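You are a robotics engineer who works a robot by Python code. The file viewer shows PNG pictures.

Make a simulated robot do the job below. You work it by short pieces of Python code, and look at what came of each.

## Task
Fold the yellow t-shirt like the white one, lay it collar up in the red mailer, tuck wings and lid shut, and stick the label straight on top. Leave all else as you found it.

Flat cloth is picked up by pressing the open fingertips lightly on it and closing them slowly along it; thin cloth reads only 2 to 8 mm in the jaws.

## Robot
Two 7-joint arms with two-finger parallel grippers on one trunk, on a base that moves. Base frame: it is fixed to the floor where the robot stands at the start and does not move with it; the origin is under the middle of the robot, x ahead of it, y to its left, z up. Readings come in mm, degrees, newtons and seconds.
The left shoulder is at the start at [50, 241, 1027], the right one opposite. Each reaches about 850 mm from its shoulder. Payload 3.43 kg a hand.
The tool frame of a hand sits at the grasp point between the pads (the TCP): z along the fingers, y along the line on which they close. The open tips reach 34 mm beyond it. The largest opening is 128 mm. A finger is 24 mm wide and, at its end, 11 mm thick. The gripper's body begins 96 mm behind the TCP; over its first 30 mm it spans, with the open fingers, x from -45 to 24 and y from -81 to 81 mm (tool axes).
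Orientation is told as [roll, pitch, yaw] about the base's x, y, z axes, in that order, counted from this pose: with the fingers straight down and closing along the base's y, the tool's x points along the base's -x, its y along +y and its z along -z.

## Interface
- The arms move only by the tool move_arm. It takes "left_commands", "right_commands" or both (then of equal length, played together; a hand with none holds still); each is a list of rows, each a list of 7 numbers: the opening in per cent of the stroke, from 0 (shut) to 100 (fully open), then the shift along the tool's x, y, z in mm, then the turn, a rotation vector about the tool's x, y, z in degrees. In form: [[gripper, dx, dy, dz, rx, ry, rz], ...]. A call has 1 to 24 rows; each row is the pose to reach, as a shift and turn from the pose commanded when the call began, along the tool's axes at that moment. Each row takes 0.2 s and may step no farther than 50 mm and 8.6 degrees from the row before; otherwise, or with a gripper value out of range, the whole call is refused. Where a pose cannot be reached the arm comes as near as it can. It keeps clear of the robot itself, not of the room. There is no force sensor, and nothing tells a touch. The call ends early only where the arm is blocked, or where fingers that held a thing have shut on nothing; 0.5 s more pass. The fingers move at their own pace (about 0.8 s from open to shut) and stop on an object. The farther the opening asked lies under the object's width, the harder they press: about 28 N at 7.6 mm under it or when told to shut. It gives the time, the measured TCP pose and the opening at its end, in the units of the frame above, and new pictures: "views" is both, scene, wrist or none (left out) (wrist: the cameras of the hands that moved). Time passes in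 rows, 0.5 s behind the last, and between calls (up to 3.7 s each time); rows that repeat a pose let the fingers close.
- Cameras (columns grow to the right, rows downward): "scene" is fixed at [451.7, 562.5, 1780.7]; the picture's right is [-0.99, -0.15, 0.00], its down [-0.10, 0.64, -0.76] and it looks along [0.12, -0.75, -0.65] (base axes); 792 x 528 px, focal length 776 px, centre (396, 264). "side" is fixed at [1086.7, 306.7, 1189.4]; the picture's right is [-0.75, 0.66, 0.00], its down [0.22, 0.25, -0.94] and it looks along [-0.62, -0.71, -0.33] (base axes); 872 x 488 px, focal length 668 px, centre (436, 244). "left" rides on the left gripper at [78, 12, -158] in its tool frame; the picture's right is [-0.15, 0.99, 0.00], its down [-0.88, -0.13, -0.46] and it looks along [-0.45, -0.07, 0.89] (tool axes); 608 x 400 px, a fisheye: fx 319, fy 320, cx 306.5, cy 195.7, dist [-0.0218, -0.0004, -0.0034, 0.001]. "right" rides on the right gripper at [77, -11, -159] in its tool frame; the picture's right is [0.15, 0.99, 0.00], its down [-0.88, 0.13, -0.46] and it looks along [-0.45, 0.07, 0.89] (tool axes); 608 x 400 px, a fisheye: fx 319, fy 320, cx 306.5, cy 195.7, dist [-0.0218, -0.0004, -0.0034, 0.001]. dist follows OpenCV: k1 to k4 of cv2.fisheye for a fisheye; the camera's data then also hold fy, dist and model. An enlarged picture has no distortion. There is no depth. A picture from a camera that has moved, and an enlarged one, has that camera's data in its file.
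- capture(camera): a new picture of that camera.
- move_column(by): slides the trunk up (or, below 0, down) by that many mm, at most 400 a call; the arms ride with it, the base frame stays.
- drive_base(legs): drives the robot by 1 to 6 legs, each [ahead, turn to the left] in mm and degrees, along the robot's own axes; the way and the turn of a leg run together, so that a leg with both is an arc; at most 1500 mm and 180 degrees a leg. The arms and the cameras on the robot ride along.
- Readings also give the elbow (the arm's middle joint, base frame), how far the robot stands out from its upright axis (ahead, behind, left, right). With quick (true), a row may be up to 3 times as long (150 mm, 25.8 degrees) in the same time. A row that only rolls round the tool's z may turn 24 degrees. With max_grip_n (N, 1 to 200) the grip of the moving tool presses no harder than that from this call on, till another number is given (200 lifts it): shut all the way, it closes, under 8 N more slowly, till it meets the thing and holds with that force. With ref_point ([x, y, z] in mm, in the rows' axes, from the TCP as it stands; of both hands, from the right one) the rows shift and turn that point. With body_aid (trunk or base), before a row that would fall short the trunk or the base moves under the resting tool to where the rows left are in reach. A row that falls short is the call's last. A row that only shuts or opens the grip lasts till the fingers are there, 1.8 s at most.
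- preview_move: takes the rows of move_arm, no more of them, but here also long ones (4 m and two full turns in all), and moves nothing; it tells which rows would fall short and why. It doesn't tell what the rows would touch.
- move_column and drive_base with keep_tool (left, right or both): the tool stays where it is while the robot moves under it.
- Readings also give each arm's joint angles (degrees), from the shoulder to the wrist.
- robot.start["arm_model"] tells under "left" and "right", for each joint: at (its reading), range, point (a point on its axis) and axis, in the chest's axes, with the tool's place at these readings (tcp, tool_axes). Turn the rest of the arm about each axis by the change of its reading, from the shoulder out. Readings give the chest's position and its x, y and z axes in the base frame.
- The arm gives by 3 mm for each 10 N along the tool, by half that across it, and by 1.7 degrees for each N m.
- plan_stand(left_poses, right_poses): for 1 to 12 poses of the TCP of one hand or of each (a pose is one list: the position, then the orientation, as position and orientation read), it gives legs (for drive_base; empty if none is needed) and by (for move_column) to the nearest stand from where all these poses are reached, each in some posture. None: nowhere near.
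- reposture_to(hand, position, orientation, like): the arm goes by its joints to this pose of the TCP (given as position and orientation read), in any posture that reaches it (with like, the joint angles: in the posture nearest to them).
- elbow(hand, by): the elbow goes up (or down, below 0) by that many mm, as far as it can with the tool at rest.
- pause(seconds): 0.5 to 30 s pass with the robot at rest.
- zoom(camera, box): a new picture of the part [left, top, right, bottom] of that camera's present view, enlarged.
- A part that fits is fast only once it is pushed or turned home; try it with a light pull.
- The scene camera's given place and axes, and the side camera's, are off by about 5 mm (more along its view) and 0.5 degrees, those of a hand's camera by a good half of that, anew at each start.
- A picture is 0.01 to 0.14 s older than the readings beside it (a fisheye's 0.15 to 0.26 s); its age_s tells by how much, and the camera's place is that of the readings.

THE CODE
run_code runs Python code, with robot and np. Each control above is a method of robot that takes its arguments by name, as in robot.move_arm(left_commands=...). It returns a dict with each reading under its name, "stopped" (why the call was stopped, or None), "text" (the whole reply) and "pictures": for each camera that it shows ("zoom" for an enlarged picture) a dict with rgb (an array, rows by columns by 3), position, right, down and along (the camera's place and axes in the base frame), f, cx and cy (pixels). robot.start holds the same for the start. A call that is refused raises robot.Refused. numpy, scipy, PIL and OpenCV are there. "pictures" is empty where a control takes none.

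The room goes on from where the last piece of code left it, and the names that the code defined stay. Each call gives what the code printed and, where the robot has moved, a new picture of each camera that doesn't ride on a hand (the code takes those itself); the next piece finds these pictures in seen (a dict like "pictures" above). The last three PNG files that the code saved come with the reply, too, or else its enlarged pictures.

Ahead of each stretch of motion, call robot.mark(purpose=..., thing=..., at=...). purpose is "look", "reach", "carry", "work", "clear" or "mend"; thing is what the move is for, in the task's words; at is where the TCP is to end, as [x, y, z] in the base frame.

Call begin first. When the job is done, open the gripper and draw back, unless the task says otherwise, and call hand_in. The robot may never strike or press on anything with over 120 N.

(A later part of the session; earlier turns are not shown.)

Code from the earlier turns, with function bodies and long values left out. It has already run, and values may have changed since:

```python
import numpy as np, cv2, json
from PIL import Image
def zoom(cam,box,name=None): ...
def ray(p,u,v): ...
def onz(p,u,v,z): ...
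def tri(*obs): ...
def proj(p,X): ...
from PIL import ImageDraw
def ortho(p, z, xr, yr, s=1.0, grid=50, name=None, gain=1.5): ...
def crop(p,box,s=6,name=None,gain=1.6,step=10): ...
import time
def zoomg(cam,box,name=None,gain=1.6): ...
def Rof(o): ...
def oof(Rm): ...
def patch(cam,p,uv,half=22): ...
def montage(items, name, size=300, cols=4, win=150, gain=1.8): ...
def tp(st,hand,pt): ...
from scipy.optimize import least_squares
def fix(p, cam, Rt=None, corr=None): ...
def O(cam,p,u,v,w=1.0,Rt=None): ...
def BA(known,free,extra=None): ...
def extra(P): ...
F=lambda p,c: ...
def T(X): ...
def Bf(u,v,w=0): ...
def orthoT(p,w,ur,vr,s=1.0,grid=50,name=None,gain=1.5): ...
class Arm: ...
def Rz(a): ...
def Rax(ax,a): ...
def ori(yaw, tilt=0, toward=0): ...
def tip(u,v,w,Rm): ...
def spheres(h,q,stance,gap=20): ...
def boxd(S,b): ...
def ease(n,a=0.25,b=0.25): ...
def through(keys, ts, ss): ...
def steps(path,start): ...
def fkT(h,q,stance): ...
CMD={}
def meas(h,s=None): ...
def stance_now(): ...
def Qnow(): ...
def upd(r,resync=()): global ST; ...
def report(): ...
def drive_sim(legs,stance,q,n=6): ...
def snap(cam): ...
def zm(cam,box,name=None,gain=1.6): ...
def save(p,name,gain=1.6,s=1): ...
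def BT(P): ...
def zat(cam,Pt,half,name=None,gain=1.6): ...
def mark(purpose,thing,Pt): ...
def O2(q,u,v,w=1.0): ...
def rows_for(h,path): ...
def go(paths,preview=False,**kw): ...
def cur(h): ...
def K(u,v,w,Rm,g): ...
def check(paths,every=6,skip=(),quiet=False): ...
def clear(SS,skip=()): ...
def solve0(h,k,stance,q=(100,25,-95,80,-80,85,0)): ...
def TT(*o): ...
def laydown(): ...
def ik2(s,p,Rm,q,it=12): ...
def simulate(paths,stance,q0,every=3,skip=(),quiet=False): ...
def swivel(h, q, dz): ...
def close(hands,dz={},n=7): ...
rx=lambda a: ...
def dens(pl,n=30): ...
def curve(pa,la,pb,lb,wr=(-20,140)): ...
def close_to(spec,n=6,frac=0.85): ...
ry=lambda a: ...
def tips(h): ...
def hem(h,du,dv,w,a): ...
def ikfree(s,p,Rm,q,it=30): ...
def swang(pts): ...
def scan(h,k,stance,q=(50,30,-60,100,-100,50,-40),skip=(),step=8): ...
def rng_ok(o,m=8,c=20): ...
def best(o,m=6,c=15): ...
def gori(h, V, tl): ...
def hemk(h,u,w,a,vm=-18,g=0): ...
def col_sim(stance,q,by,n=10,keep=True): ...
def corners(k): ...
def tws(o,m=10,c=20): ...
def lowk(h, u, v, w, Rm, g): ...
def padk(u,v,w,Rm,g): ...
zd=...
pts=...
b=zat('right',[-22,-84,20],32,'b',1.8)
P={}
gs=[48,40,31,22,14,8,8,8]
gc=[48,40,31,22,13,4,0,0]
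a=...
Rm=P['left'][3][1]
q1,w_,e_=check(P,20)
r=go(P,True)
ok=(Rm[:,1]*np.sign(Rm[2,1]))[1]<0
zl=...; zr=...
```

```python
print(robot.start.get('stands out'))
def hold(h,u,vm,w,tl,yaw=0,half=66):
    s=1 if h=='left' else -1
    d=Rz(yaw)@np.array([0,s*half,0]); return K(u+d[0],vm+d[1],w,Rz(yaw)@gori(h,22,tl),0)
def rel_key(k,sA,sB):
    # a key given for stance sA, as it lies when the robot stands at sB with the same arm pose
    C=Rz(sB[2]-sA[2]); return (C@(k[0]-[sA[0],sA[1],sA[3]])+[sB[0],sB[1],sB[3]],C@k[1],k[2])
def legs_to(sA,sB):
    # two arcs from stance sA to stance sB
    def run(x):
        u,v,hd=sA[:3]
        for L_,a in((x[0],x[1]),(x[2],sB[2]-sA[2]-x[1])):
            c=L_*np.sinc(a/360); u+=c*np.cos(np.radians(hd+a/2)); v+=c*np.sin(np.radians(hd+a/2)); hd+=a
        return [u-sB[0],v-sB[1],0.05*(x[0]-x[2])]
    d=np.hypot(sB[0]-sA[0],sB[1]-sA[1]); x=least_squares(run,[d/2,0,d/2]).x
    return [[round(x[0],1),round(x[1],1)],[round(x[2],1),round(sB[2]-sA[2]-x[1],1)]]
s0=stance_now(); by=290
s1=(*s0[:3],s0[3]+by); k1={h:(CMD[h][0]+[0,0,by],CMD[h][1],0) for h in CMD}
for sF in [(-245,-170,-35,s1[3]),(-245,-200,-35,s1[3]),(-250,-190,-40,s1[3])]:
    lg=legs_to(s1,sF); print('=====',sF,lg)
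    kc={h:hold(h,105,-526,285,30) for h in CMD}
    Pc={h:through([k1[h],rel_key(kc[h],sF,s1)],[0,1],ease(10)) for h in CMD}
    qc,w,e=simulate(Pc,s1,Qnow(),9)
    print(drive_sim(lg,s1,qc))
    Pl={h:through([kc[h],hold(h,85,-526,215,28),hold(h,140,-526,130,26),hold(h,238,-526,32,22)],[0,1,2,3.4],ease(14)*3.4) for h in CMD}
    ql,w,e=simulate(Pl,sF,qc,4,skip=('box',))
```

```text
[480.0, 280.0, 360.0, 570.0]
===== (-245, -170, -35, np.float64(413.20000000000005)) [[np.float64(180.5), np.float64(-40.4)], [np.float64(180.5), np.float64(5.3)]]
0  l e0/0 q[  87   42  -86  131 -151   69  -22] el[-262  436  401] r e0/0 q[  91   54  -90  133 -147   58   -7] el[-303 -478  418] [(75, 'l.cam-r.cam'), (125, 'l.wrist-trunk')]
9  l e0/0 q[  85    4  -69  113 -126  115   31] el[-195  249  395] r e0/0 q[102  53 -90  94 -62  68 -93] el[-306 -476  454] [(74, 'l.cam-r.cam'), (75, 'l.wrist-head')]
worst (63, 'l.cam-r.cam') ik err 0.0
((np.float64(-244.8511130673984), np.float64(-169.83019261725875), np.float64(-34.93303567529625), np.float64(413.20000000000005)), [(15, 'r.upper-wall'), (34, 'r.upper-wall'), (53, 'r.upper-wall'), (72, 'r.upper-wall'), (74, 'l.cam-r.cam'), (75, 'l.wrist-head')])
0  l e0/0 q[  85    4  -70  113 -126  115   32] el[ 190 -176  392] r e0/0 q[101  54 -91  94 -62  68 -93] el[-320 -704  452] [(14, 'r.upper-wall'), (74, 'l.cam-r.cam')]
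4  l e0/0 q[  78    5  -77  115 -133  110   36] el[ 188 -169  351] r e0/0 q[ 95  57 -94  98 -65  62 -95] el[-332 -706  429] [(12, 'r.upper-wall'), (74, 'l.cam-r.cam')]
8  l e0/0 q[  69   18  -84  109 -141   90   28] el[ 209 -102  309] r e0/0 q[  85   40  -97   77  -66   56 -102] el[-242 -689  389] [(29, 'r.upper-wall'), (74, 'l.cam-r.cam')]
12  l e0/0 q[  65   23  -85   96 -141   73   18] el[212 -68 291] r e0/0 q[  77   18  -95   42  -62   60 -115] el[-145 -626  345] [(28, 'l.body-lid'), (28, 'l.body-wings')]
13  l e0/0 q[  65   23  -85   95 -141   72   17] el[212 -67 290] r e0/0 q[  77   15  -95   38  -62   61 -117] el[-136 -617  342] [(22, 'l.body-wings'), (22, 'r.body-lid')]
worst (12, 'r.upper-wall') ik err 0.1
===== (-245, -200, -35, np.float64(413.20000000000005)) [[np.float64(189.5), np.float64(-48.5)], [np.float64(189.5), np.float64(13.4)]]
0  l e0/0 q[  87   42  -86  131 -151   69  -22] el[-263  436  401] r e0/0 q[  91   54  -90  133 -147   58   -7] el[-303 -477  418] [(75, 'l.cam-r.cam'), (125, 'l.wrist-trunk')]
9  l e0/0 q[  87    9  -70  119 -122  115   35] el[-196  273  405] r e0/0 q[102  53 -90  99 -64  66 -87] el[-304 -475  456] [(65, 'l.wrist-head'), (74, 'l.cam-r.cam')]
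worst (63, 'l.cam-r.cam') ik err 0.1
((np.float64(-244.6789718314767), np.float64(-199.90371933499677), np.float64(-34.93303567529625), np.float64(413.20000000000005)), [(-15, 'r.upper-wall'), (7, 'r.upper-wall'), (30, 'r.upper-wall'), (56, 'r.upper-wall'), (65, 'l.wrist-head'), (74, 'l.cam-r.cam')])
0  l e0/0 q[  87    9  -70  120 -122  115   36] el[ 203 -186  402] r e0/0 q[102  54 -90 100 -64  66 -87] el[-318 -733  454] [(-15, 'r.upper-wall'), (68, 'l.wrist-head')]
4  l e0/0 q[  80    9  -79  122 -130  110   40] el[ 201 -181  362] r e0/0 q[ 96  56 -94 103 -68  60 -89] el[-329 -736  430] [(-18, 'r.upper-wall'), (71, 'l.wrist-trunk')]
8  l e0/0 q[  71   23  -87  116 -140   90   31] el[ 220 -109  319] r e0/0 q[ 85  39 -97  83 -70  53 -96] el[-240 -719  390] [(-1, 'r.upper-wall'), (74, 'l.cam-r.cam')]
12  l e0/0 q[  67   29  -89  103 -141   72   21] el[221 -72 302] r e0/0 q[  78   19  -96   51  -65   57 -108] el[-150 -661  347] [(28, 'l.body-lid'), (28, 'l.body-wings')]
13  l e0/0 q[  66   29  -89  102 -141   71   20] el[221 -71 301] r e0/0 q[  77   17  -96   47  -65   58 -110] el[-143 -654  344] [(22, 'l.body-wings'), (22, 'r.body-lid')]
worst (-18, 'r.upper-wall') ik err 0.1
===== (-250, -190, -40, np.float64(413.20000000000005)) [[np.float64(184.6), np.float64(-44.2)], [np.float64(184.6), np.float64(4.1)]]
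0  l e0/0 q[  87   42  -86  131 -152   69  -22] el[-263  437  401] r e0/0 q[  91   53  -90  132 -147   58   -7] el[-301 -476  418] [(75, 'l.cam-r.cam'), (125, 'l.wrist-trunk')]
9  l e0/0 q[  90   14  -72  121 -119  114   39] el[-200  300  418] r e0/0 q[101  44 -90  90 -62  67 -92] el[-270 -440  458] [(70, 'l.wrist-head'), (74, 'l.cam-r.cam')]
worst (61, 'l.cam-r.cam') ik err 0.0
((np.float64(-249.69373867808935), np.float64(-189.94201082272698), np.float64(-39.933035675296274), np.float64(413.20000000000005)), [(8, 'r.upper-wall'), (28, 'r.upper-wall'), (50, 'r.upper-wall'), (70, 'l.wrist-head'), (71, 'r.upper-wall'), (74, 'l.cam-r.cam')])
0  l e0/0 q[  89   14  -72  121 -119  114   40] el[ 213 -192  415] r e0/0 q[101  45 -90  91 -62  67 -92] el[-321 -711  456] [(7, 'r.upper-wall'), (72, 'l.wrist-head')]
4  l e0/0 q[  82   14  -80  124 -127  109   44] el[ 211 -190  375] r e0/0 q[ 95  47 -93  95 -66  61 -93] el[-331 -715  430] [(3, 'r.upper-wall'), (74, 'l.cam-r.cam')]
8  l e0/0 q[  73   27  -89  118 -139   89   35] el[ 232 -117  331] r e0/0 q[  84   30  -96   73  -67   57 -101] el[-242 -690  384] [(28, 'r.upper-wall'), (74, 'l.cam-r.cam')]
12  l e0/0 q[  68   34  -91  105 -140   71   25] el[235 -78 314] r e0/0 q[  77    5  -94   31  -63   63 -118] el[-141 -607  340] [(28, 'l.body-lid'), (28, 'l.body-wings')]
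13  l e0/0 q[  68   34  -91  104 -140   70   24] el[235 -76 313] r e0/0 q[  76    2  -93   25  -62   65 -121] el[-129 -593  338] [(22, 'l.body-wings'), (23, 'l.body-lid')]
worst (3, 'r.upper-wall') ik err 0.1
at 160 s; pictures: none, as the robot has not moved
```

```python
def wingk(h,ang,r=30,w=240,lean=0,g=4):
    # fingers down on the wing, folded in by ang; camera towards the crease
    s=1 if h=='left' else -1; vc={'left':-404,'right':-666}[h]
    Rw=Rz(s*ang); d=Rw@np.array([0,s*r,0])
    return K(291+d[0],vc+d[1],w,Rw@ori(s*90,lean,s*90),g)
t0=time.time()
for st_ in [(-195,-200,-15),(-215,-200,-22),(-200,-150,-20),(-220,-170,-28),(-245,-140,-35),(-230,-150,-30)]:
    s_=(*st_,448); msg=str(st_)
    for nm,(u,w,tl) in dict(hi10=(110,275,10),hi22=(110,275,22),to10=(85,205,10),to20=(85,205,20),end=(238,30,22)).items():
        msg+=f'\n   {nm} L{tws(scan("left",hold("left",u,-526,w,tl),s_,skip=("box",)),6,15)} R{tws(scan("right",hold("right",u,-526,w,tl),s_,skip=("box",)),6,15)}'
    msg+='\n   wings '+' '.join(f'{h[0]}{a}{tws(scan(h,wingk(h,a,lean=10),s_,skip=("lid","wings")),4,-5)}' for h in('left','right') for a in (0,60,125))
    print(msg)
print(time.time()-t0)
```

```text
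(-195, -200, -15)
   hi10 L(55, 139, 21) RNone
   hi22 L(67, 130, 16) R(126, 141, 22)
   to10 L(44, 142, 18) RNone
   to20 L(55, 137, 14) R(134, 149, 18)
   end L(51, 136, 22) R(-10, 65, 22)
   wings l0(73, 138, 10) l60(70, 141, 10) l125(47, 145, 9) r0(62, 134, 12) r60(79, 133, 10) r125(75, 135, 9)
(-215, -200, -22)
   hi10 L(55, 142, 30) RNone
   hi22 L(67, 134, 25) RNone
   to10 L(51, 146, 27) RNone
   to20 L(61, 142, 22) R(41, 46, 12)
   end L(53, 134, 22) R(-6, 132, 22)
   wings l0(78, 146, 12) l60(75, 149, 10) l125(53, 147, 9) r0(-27, 139, 12) r60(-26, 139, 10) r125None
(-200, -150, -20)
   hi10 L(49, 140, 18) R(59, 105, 21)
   hi22 L(61, 137, 13) R(45, 95, 22)
   to10 L(39, 143, 16) R(54, 104, 22)
   to20 L(50, 126, 11) R(42, 96, 30)
   end L(51, 132, 21) R(-8, 131, 22)
   wings l0None l60None l125(42, 146, 9) r0(-28, 136, 12) r60(44, 136, 10) r125None
(-220, -170, -28)
   hi10 L(60, 146, 32) R(58, 123, 22)
   hi22 L(67, 139, 26) R(42, 113, 18)
   to10 L(51, 145, 29) R(50, 117, 18)
   to20 L(61, 147, 24) R(39, 67, 23)
   end L(53, 134, 22) R(-7, 136, 23)
   wings l0(77, 145, 12) l60(75, 148, 10) l125(53, 146, 9) r0None r60None r125None
(-245, -140, -35)
   hi10 L(55, 149, 37) R(56, 131, 30)
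   hi22 L(67, 149, 32) R(40, 125, 30)
   to10 L(46, 149, 35) R(49, 129, 30)
   to20 L(57, 146, 30) R(35, 126, 30)
   end L(50, 134, 22) RNone
   wings l0(77, 144, 12) l60(69, 142, 10) l125(49, 146, 9) r0None r60None r125None
(-230, -150, -30)
   hi10 L(55, 146, 32) R(57, 123, 30)
   hi22 L(67, 145, 27) R(44, 117, 30)
   to10 L(46, 145, 29) R(53, 121, 30)
   to20 L(56, 147, 24) R(40, 118, 30)
   end L(54, 135, 22) R(-5, 135, 22)
   wings l0(78, 146, 12) l60(69, 149, 10) l125(48, 147, 9) r0None r60None r125None
6.031582355499268
at 160 s; pictures: none, as the robot has not moved
```

```python
mark('carry','yellow t-shirt',CMD['left'][0]+[0,0,320])
r=robot.move_column(by=320); upd(r,('left','right')); print(r['stopped'],r['trunk travel left (down, up)']); report()
zd=zat('side',[-10,-15,230],130,'a',1.4)
zs=zat('scene',[-10,-15,230],130,'b',1.4)
lA=snap('left'); rA=snap('right')
I=np.hstack([lA['rgb'],rA['rgb']]); Image.fromarray(np.clip(I*1.5,0,255).astype(np.uint8)).save('c.png')
```

```text
None [-389.0, 12.0]
t 164.3 stopped None stance [-553.9    0.8    0.2  438.1]
left tip [ -8.1  42.4 330.6] meas-cmd [0. 0. 0.] rot [0. 0. 0.] gap 8.2 q [  88   44  -87  131 -151   66  -24] el [-267.  442.  432.]
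right tip [ -7.2 -79.5 329.9] meas-cmd [0. 0. 0.] rot [0. 0. 0.] gap 7.3 q [  92   53  -91  133 -150   60   -5] el [-298. -474.  444.]
at 167 s; pictures: scene, side, a.png, b.png, c.png
```

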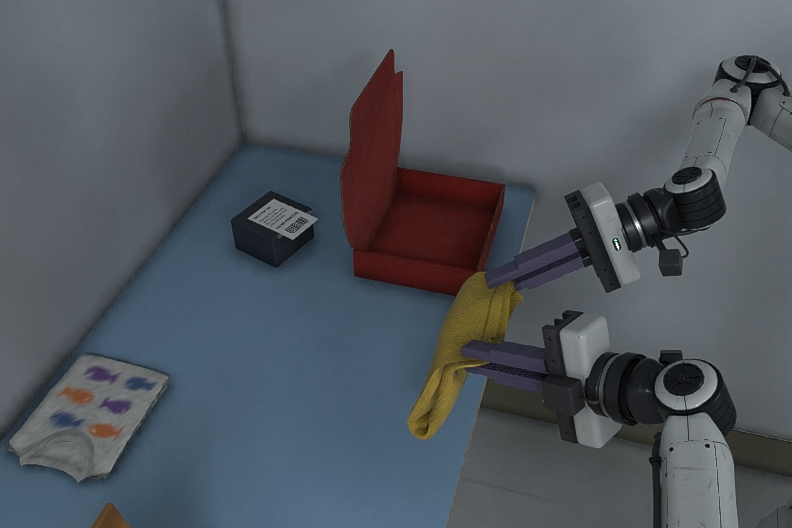

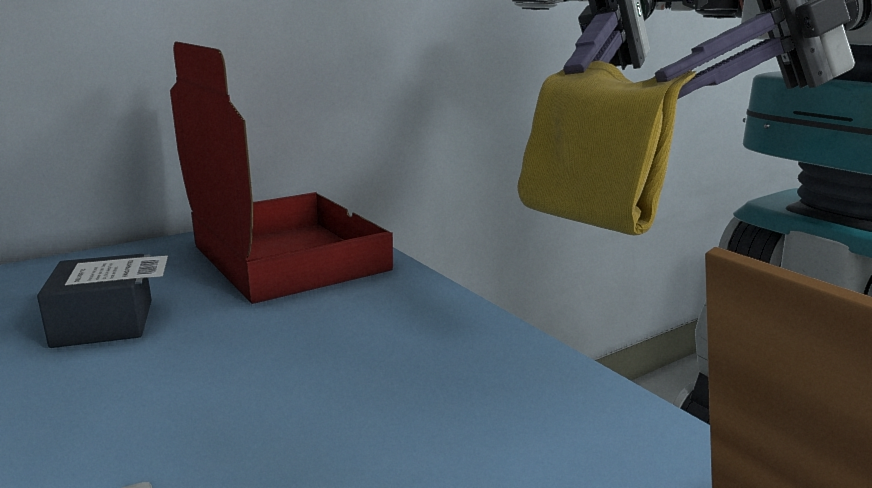

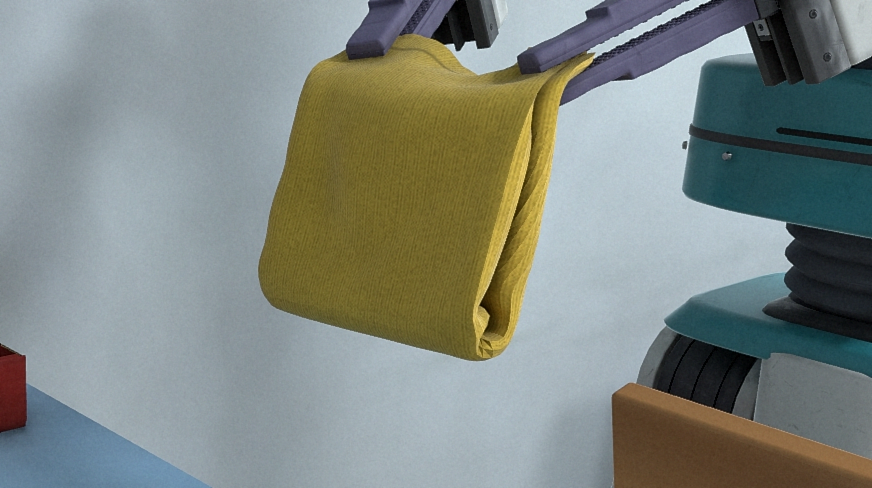

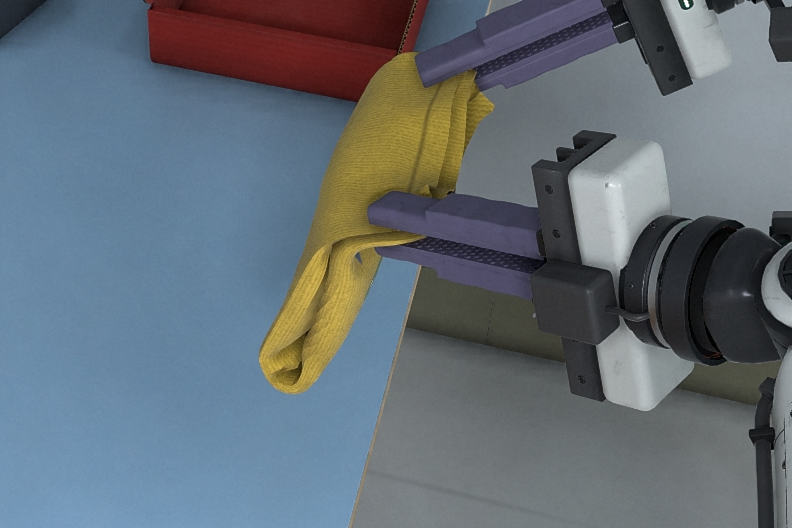

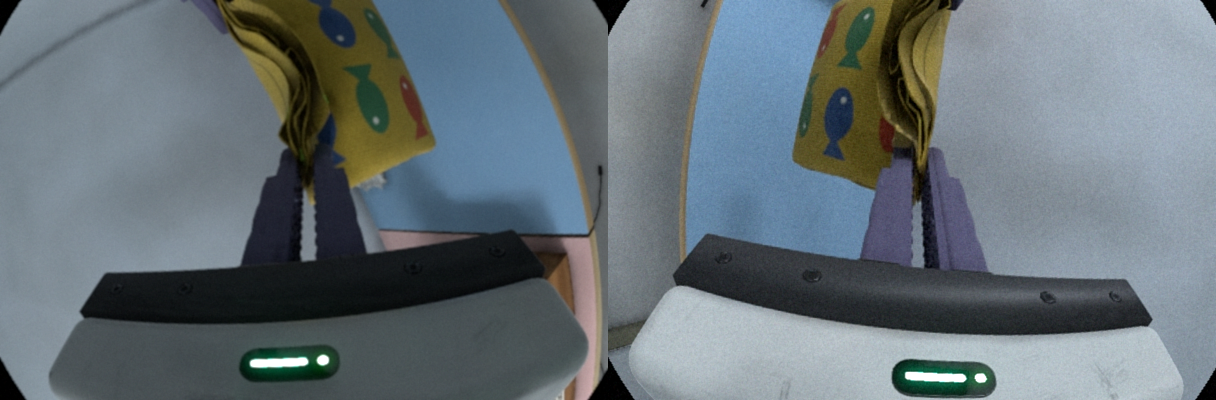

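```python
print('bottom left',TT((zd,486,360),(zs,286,393)))
s1=stance_now(); sF=(-228,-152,-29,s1[3]); lg=legs_to(s1,sF); print(lg)
VM=-528
kc={h:hold(h,105,VM,285,20) for h in CMD}
Pc={h:through([cur(h),rel_key(kc[h],sF,s1)],[0,1],ease(12,0.3,0.3)) for h in CMD}
qc,w,e=check(Pc,3)
print(drive_sim(lg,s1,qc))
Pl={h:through([kc[h],hold(h,85,VM,205,18),hold(h,140,VM,130,19),hold(h,238,VM,32,22)],[0,1,2,3.4],ease(14)*3.4) for h in CMD}
ql,w,e=simulate(Pl,sF,qc,2,skip=('box',))
r=go(Pc,True)
```

```text
bottom left (array([ 39.8,  70.6, 189.6]), [1.4, 1.4])
[[np.float64(183.0), np.float64(-35.9)], [np.float64(183.0), np.float64(6.7)]]
left 12 max step [20.8  7.6]
right 12 max step [17.   5.8]
0  l e0/0 q[  88   42  -86  131 -150   68  -22] el[-262  437  432] r e0/0 q[  92   54  -91  133 -148   58   -6] el[-303 -477  446] [(75, 'l.cam-r.cam'), (127, 'l.wrist-trunk')]
3  l e0/0 q[  89   29  -82  127 -141   84   -8] el[-224  375  434] r e0/0 q[ 100   62  -93  127 -118   48  -31] el[-340 -503  465] [(66, 'l.cam-r.cam'), (114, 'l.wrist-trunk')]
6  l e0/0 q[  87   13  -76  117 -130   98   10] el[-198  293  429] r e0/0 q[104  65 -94 113 -81  55 -67] el[-355 -511  472] [(64, 'l.cam-r.cam'), (106, 'l.wrist-head')]
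9  l e0/0 q[  85    1  -71  105 -123  104   25] el[-195  230  416] r e0/0 q[103  61 -93  97 -64  73 -87] el[-340 -502  475] [(71, 'l.cam-r.cam'), (96, 'l.wrist-head')]
11  l e0/0 q[  84   -1  -70  102 -122  104   28] el[-196  217  412] r e0/0 q[103  60 -93  92 -62  77 -91] el[-333 -497  476] [(74, 'l.cam-r.cam'), (95, 'l.wrist-head')]
worst (63, 'l.cam-r.cam') ik err 0.0
((np.float64(-227.9734927764333), np.float64(-152.13429444183748), np.float64(-29.033035675296247), np.float64(438.0999999999999)), [(23, 'r.upper-wall'), (38, 'r.wrist-wall'), (49, 'r.wrist-wall'), (61, 'r.wrist-wall'), (73, 'r.wrist-wall'), (74, 'l.cam-r.cam'), (87, 'r.wrist-wall'), (95, 'l.wrist-head')])
0  l e0/0 q[  83   -2  -70  103 -122  104   29] el[ 189 -139  409] r e0/0 q[103  60 -93  93 -62  77 -91] el[-282 -695  474] [(23, 'r.upper-wall'), (74, 'l.cam-r.cam')]
2  l e0/0 q[  80   -2  -74  105 -125  102   31] el[ 186 -138  390] r e0/0 q[100  63 -95  96 -64  74 -92] el[-293 -697  464] [(21, 'r.upper-wall'), (74, 'l.cam-r.cam')]
4  l e0/0 q[  75    0  -78  105 -129   98   32] el[ 186 -130  364] r e0/0 q[ 95  63 -97  96 -66  69 -94] el[-292 -697  450] [(21, 'r.upper-wall'), (74, 'l.cam-r.cam')]
6  l e0/0 q[  72    4  -82  103 -134   91   29] el[ 193 -107  344] r e0/0 q[ 90  57 -99  90 -67  63 -97] el[-258 -695  435] [(23, 'r.upper-wall'), (74, 'l.cam-r.cam')]
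8  l e0/0 q[  69    8  -85   98 -137   83   24] el[197 -86 328] r e0/0 q[  85   49  -99   79  -66   59 -102] el[-216 -685  414] [(28, 'r.wrist-wall'), (74, 'l.cam-r.cam')]
10  l e0/0 q[  66   10  -88   91 -140   75   20] el[197 -73 315] r e0/0 q[  79   39  -98   66  -64   56 -108] el[-173 -665  387] [(28, 'r.wrist-wall'), (55, 'l.body-lid')]
12  l e0/0 q[  65   11  -89   85 -142   69   16] el[195 -68 307] r e0/0 q[  75   32  -96   53  -62   56 -114] el[-140 -643  366] [(27, 'l.body-lid'), (27, 'l.body-wings')]
13  l e0/0 q[  65   11  -89   84 -142   68   16] el[195 -67 306] r e0/0 q[  75   30  -96   51  -61   56 -116] el[-134 -638  362] [(22, 'l.body-lid'), (22, 'l.body-wings')]
worst (21, 'r.upper-wall') ik err 0.0
preview: every row is in reach
at 171 s; pictures: scene, side
```

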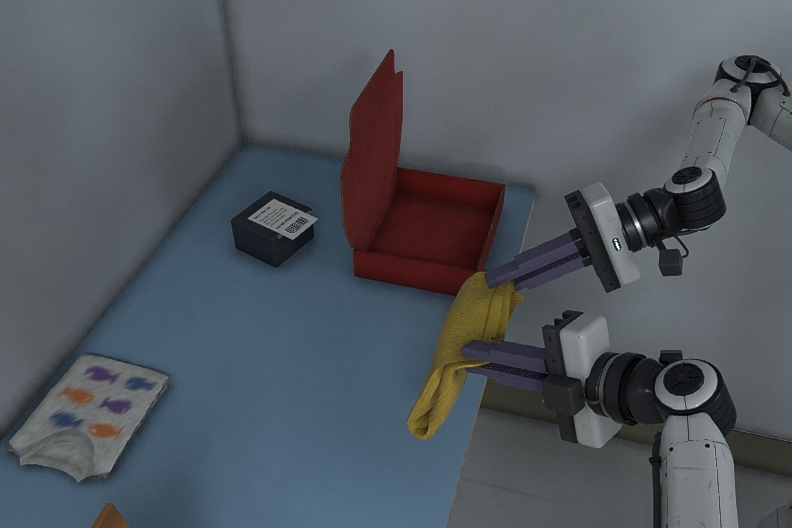

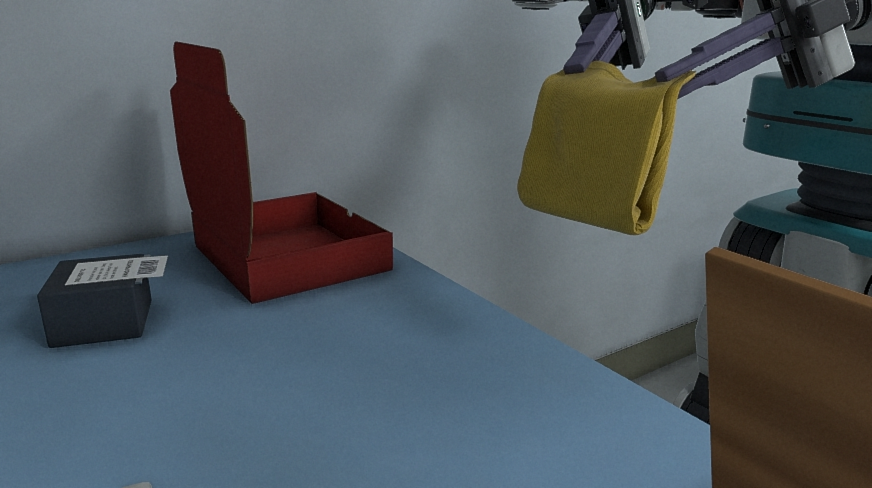

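```python
sF=(-225,-140,-29,s1[3]); lg=[[float(a),float(b)] for a,b in legs_to(s1,sF)]; print(lg)
kc={h:hold(h,105,-497,270,20) for h in CMD}
Pc={h:through([cur(h),rel_key(kc[h],sF,s1)],[0,1],ease(12,0.3,0.3)) for h in CMD}
qc,w,e=check(Pc,12)
sE,ws=drive_sim(lg,s1,qc); print(sE,ws)
Pl={h:through([kc[h],hold(h,85,VM,190,18),hold(h,140,VM,120,19),hold(h,238,VM,32,22)],[0,1,2,3.4],ease(14)*3.4) for h in CMD}
ql,w2,e=simulate(Pl,sF,qc,13,skip=('box',))
r=go(Pc,True)
if 'every row' in r['text'] and w[0]>30 and ws[0][0]>30:
    mark('carry','yellow t-shirt',kc['left'][0])
    go(Pc)
    sE,ws=drive_sim(lg,stance_now(),Qnow()); print(sE,ws[:3])
    if ws[0][0]>30:
        r=robot.drive_base(legs=lg); upd(r,('left','right')); print(r['stopped']); report()
        lA=snap('left'); rA=snap('right')
        I=np.hstack([lA['rgb'],rA['rgb']]); Image.fromarray(np.clip(I*1.5,0,255).astype(np.uint8)).save('c.png')
```

```text
[[181.5, -32.0], [181.5, 2.8]]
left 12 max step [20.4  7.6]
right 12 max step [16.   5.8]
0  l e0/0 q[  88   42  -86  131 -150   68  -22] el[-263  437  432] r e0/0 q[  92   54  -91  133 -148   58   -6] el[-302 -477  445] [(75, 'l.cam-r.cam'), (126, 'l.wrist-trunk')]
11  l e0/0 q[  82    1  -71  108 -123  105   30] el[-197  231  400] r e0/0 q[102  61 -94  97 -63  74 -88] el[-336 -500  472] [(74, 'l.cam-r.cam'), (100, 'l.wrist-head')]
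worst (63, 'l.cam-r.cam') ik err 0.0
(np.float64(-225.0327822112699), np.float64(-139.99475693657777), np.float64(-29.033035675296254), np.float64(438.0999999999999)) [(35, 'r.upper-wall'), (50, 'r.upper-wall'), (65, 'r.upper-wall'), (74, 'l.cam-r.cam'), (81, 'r.upper-wall'), (97, 'r.upper-wall'), (100, 'l.wrist-head')]
0  l e0/0 q[  81    1  -71  107 -123  105   31] el[ 197 -116  397] r e0/0 q[102  61 -94  97 -63  74 -89] el[-282 -684  470] [(34, 'r.upper-wall'), (74, 'l.cam-r.cam')]
13  l e0/0 q[  65    8  -89   81 -141   67   16] el[193 -67 307] r e0/0 q[  75   30  -96   48  -60   57 -118] el[-131 -626  362] [(22, 'l.body-lid'), (22, 'l.body-wings')]
worst (22, 'l.body-lid') ik err 0.0
preview: every row is in reach
EXTRA ["left joints allow a turn about the tool's z of: [210.0, -150.0]", "right joints allow a turn about the tool's z of: [280.0, -80.0]"]
t 177.8 stopped None stance [-553.9    0.8    0.2  437.8]
left tip [-123.9  -92.8  270.5] meas-cmd [-0.1 -0.4  0.5] rot [ 0.1 -0.2  0.1] gap 7.8 q [  88    3  -76  108 -117   99   34] el [-194.  240.  432.]
right tip [ -60.6 -207.4  271. ] meas-cmd [-0.8  0.2  1. ] rot [ 0.2  0.3 -0. ] gap 7.3 q [101  61 -92  97 -64  75 -88] el [-335. -500.  468.]
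(np.float64(-225.0327822112699), np.float64(-139.99475693657777), np.float64(-29.033035675296254), np.float64(437.79999999999995)) [(34, 'r.upper-wall'), (50, 'r.upper-wall'), (65, 'r.upper-wall')]
None
t 181.5 stopped None stance [-231.6 -137.4  -29.3  437.8]
left tip [  97.2 -430.   270.6] meas-cmd [0. 0. 0.] rot [0. 0. 0.] gap 7.8 q [  88    3  -76  108 -117   99   34] el [ 201. -105.  432.]
right tip [  95.8 -561.8  271.1] meas-cmd [0. 0. 0.] rot [0. 0. 0.] gap 7.3 q [101  60 -92  97 -64  75 -88] el [-287. -681.  468.]
at 182 s; pictures: scene, side, c.png
```

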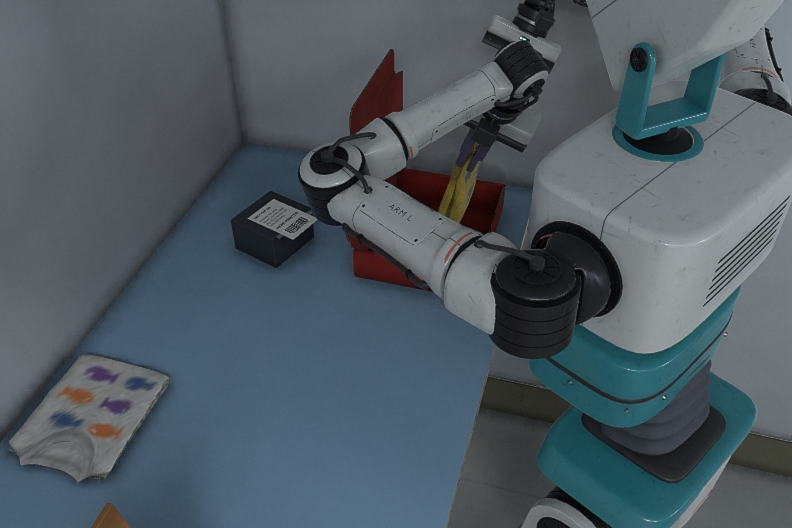

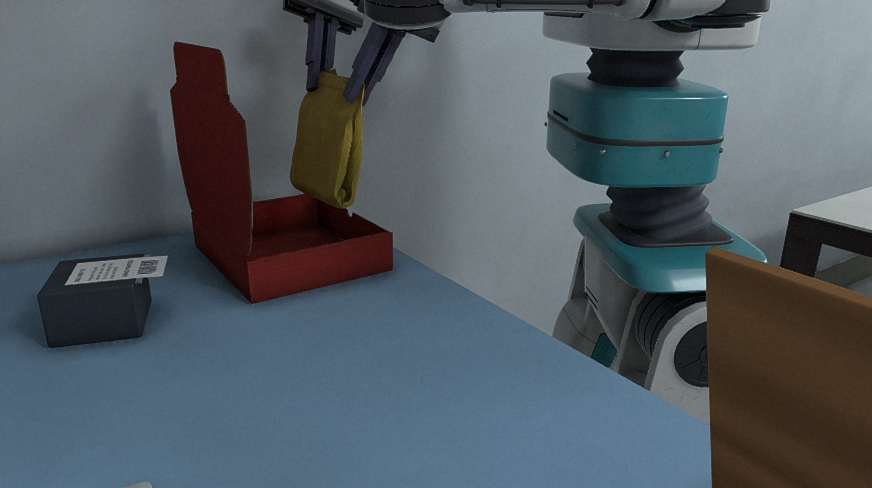

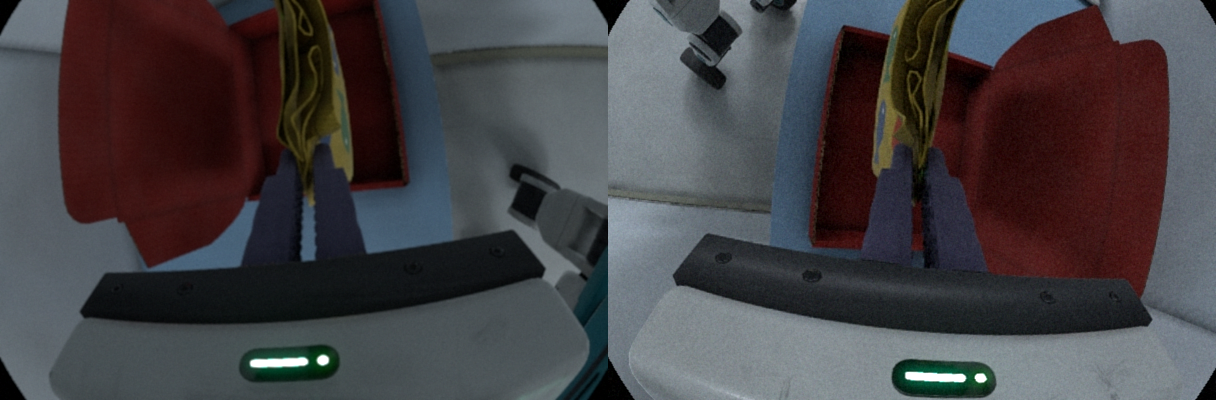

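```python
LB=snap('left'); RB=snap('right')
def over(p,pts,name,gain=2.2,s=2):
    I=Image.fromarray(np.clip(p['rgb'].astype(float)*gain,0,255).astype(np.uint8)).resize((p['rgb'].shape[1]*s,p['rgb'].shape[0]*s),Image.BICUBIC); d=ImageDraw.Draw(I)
    for line in pts:
        L_=np.array(line,float); Q=np.vstack([np.linspace(a,b,12) for a,b in zip(L_,L_[1:])])
        uv=(proj(p,np.array([BT(x) for x in Q]))+0.5)*s
        d.line([tuple(x) for x in uv],fill=(0,255,255),width=1)
    I.save(name+'.png')
BOXL=[[(58,-391,67),(292,-391,67)],[(58,-677,67),(292,-677,67)],[(58,-391,67),(58,-677,67)],[(61,-400,67),(289,-400,67)],[(61,-667,67),(289,-667,67)],
      [(291,-405,67),(291,-405,295),(291,-667,295),(291,-667,67)],[(291,-405,352),(291,-667,352)],[(291,-405,79),(291,-350,164),(291,-350,269),(291,-405,288)],[(291,-667,79),(291,-722,164),(291,-722,269),(291,-667,288)]]
over(LB,BOXL,'a'); over(RB,BOXL,'b')
zd=zat('side',[130,-480,130],110,'c',1.5); zs=zat('scene',[130,-480,130],90,None)
```

```text
at 182 s; pictures: a.png, b.png, c.png
```

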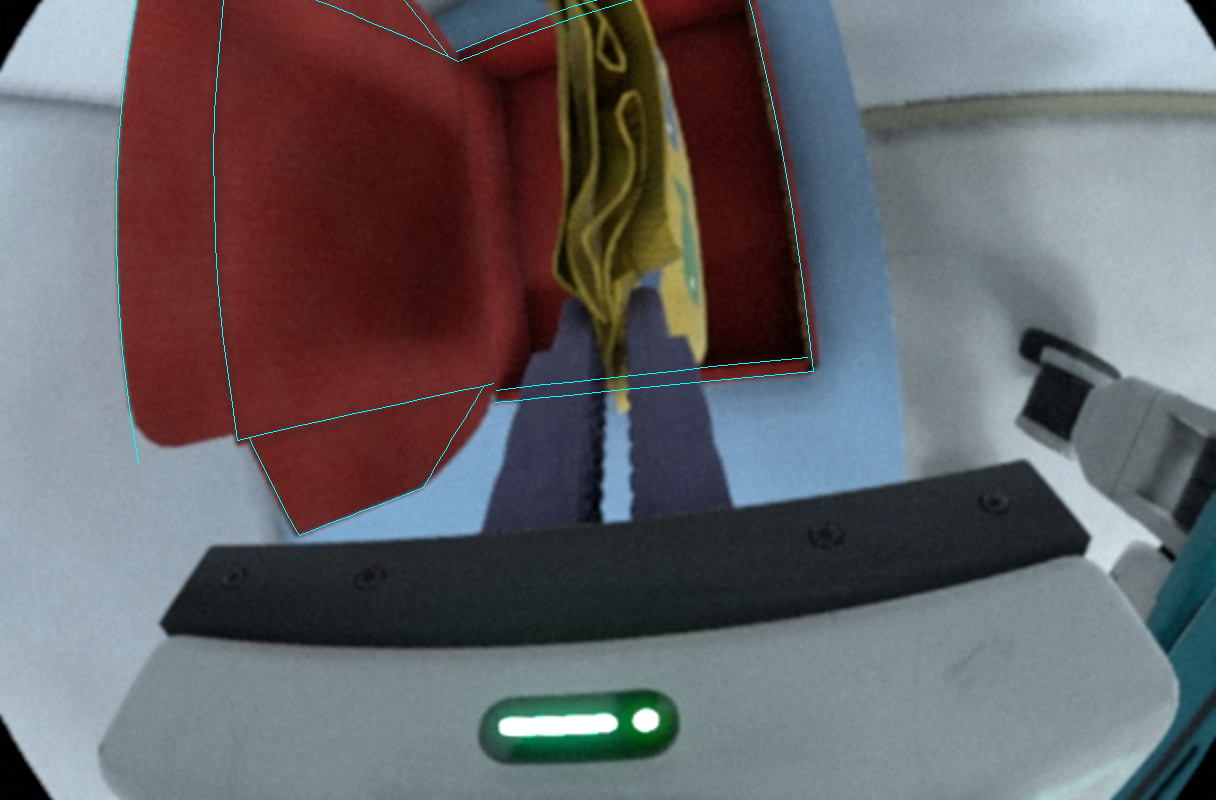

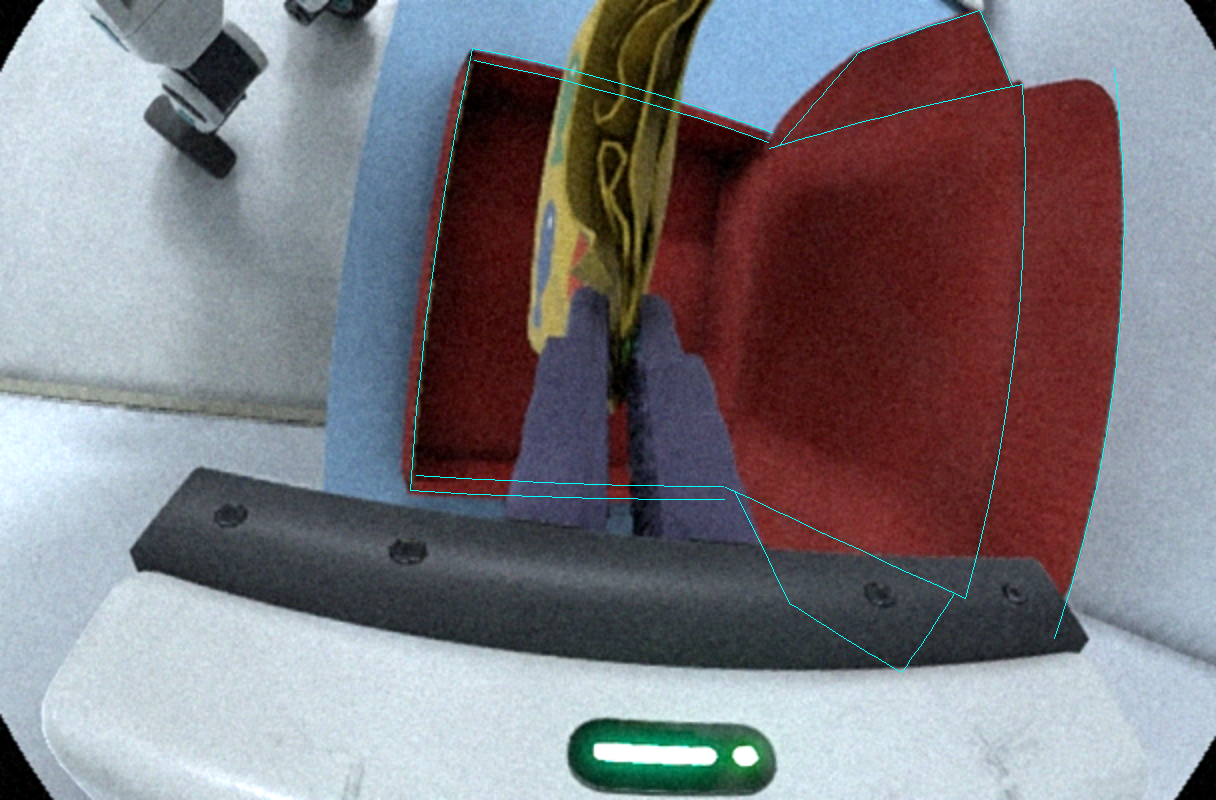

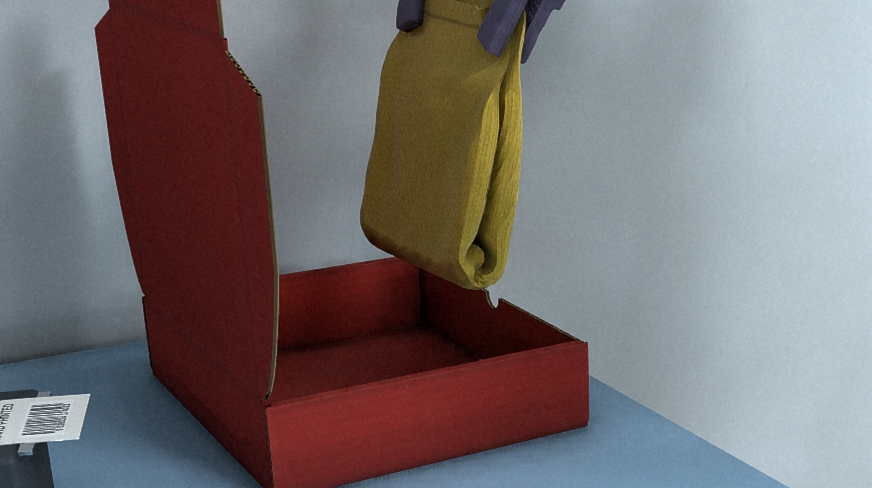

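```python
VM=-530
Pl={h:through([cur(h),hold(h,82,-520,238,19),hold(h,76,VM,180,18),hold(h,100,VM,154,18),hold(h,135,VM,126,19),hold(h,175,VM,88,20),hold(h,208,VM,53,21),hold(h,229,VM,32,22)],
              [0,1,2.2,3.1,4,5.1,6.1,7],ease(18,0.15,0.25)*7) for h in CMD}
ql,w2,e=check(Pl,3,skip=('box',))
r=go(Pl,True)
if 'every row' in r['text'] and w2[0]>15:
    mark('carry','yellow t-shirt',Pl['left'][-1][0])
    go(Pl)
    lA=snap('left'); rA=snap('right')
    over(lA,BOXL,'a',1.8); over(rA,BOXL,'b',1.8)
    zs=zat('scene',[170,-530,30],70,'c',1.7)
```

```text
left 18 max step [25.   0.5]
right 18 max step [24.9  0.5]
0  l e0/0 q[  88    2  -76  107 -118   99   34] el[ 198 -109  430] r e0/0 q[100  61 -92  96 -64  75 -89] el[-290 -681  467] [(37, 'r.upper-wall'), (75, 'l.cam-r.cam')]
3  l e0/0 q[  84   -2  -81  103 -123   94   35] el[ 185 -127  407] r e0/0 q[ 96  63 -94  95 -65  73 -95] el[-301 -682  452] [(31, 'r.wrist-wall'), (74, 'l.cam-r.cam')]
6  l e0/0 q[  79    0  -87  100 -128   88   35] el[ 185 -119  378] r e0/0 q[ 90  61 -97  91 -66  67 -99] el[-287 -682  436] [(26, 'r.wrist-wall'), (74, 'l.cam-r.cam')]
9  l e0/0 q[  76    5  -90   96 -132   80   29] el[195 -95 362] r e0/0 q[  85   51  -97   79  -66   62 -103] el[-234 -674  417] [(26, 'r.wrist-wall'), (74, 'l.cam-r.cam')]
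12  l e0/0 q[  72    7  -93   88 -135   72   24] el[197 -79 343] r e0/0 q[  79   40  -96   64  -64   59 -110] el[-182 -653  388] [(26, 'r.wrist-wall'), (65, 'l.body-lid')]
15  l e0/0 q[  70    8  -95   82 -137   65   21] el[194 -75 330] r e0/0 q[  75   32  -95   50  -62   58 -117] el[-147 -628  364] [(26, 'r.wrist-wall'), (36, 'l.body-lid')]
17  l e0/0 q[  70    8  -96   81 -138   64   20] el[193 -75 328] r e0/0 q[  74   30  -94   47  -61   58 -119] el[-140 -623  359] [(26, 'r.wrist-wall'), (31, 'l.body-lid')]
worst (26, 'r.wrist-wall') ik err 0.1
preview: every row is in reach
EXTRA ["left joints allow a turn about the tool's z of: [220.0, -180.0]", "right joints allow a turn about the tool's z of: [310.0, -50.0]"]
t 185.5 stopped None stance [-231.4 -137.5  -29.3  438. ]
left tip [ 229.  -464.4   32.3] meas-cmd [ 0.2 -0.5  0.4] rot [0.1 0.3 0.2] gap 8.0 q [  70    8  -96   80 -137   64   20] el [194. -75. 328.]
right tip [ 229.2 -595.7   32.4] meas-cmd [0.4 0.2 0.5] rot [0.  0.2 0.2] gap 7.5 q [  74   30  -93   47  -62   59 -119] el [-139. -622.  358.]
at 187 s; pictures: scene, side, a.png, b.png, c.png
```

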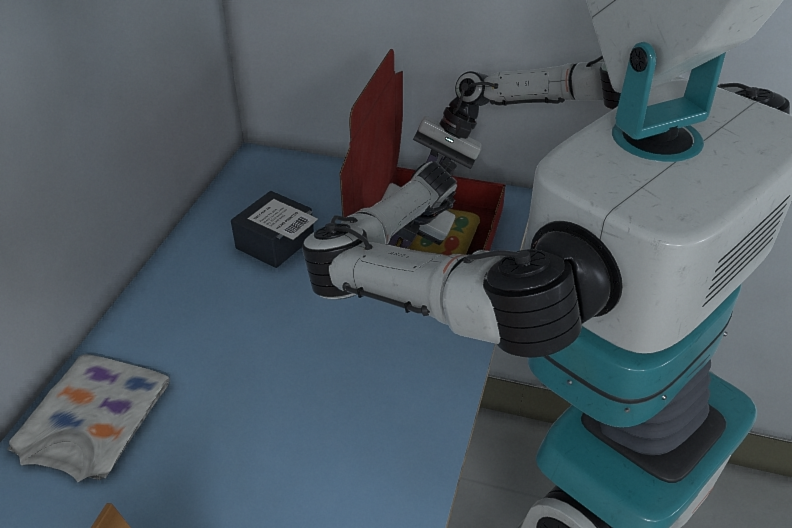

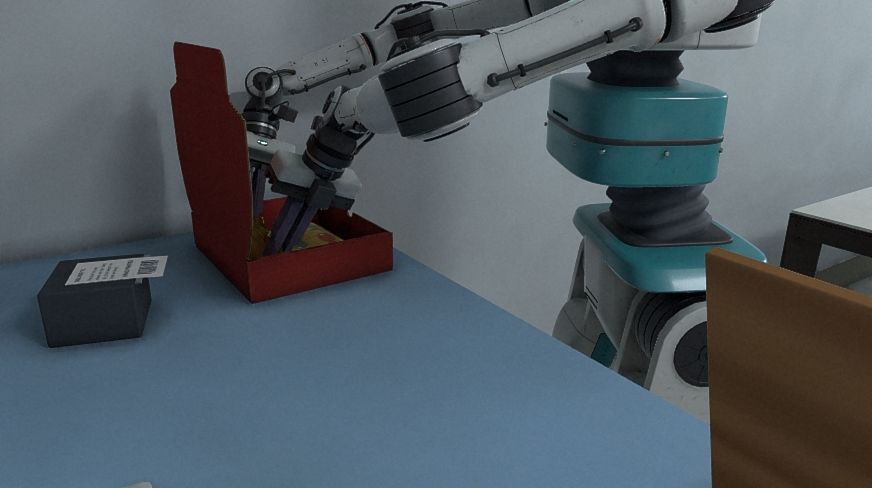

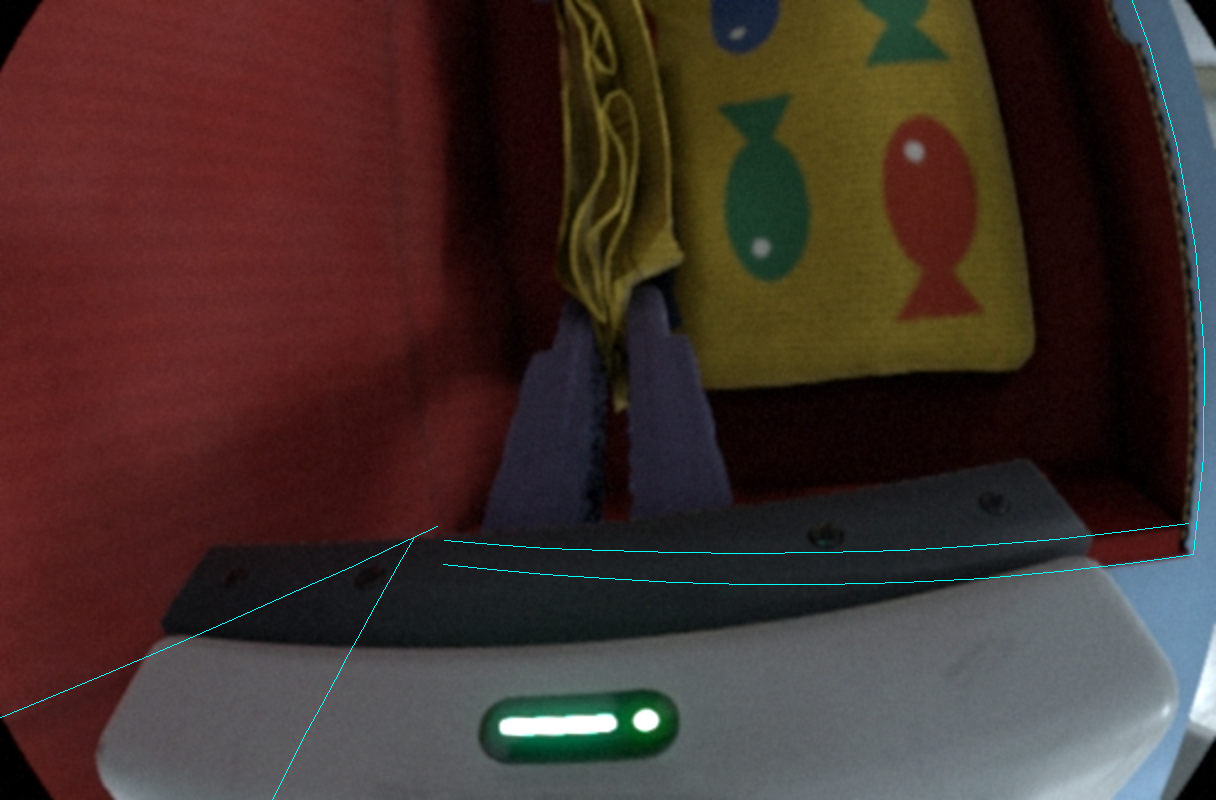

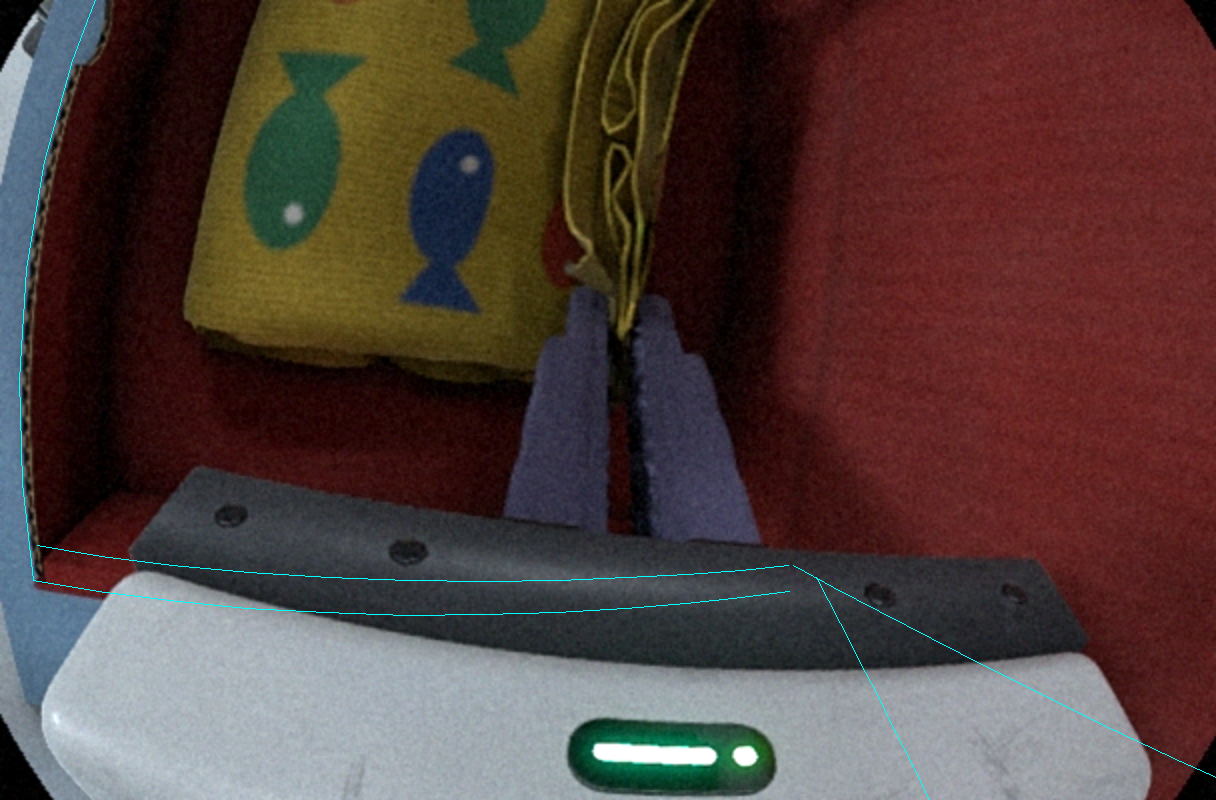

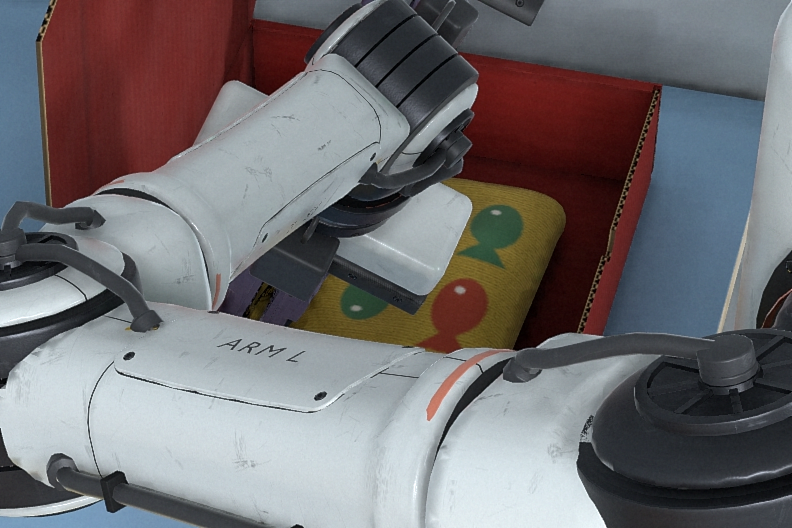

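```python
A=orthoT(lA,20,(40,310),(-690,-380),2.0,25,None,2.0); B=orthoT(rA,20,(40,310),(-690,-380),2.0,25,None,2.0)
I=Image.new('RGB',(A.size[0]*2,A.size[1])); I.paste(A,(0,0)); I.paste(B,(A.size[0],0)); I.save('a.png')
zd=zat('side',[200,-500,45],50,'b',1.8)
zl=zat('left',[235,-500,30],70,'c',2.2)
```

```text
at 187 s; pictures: a.png, b.png, c.png
```

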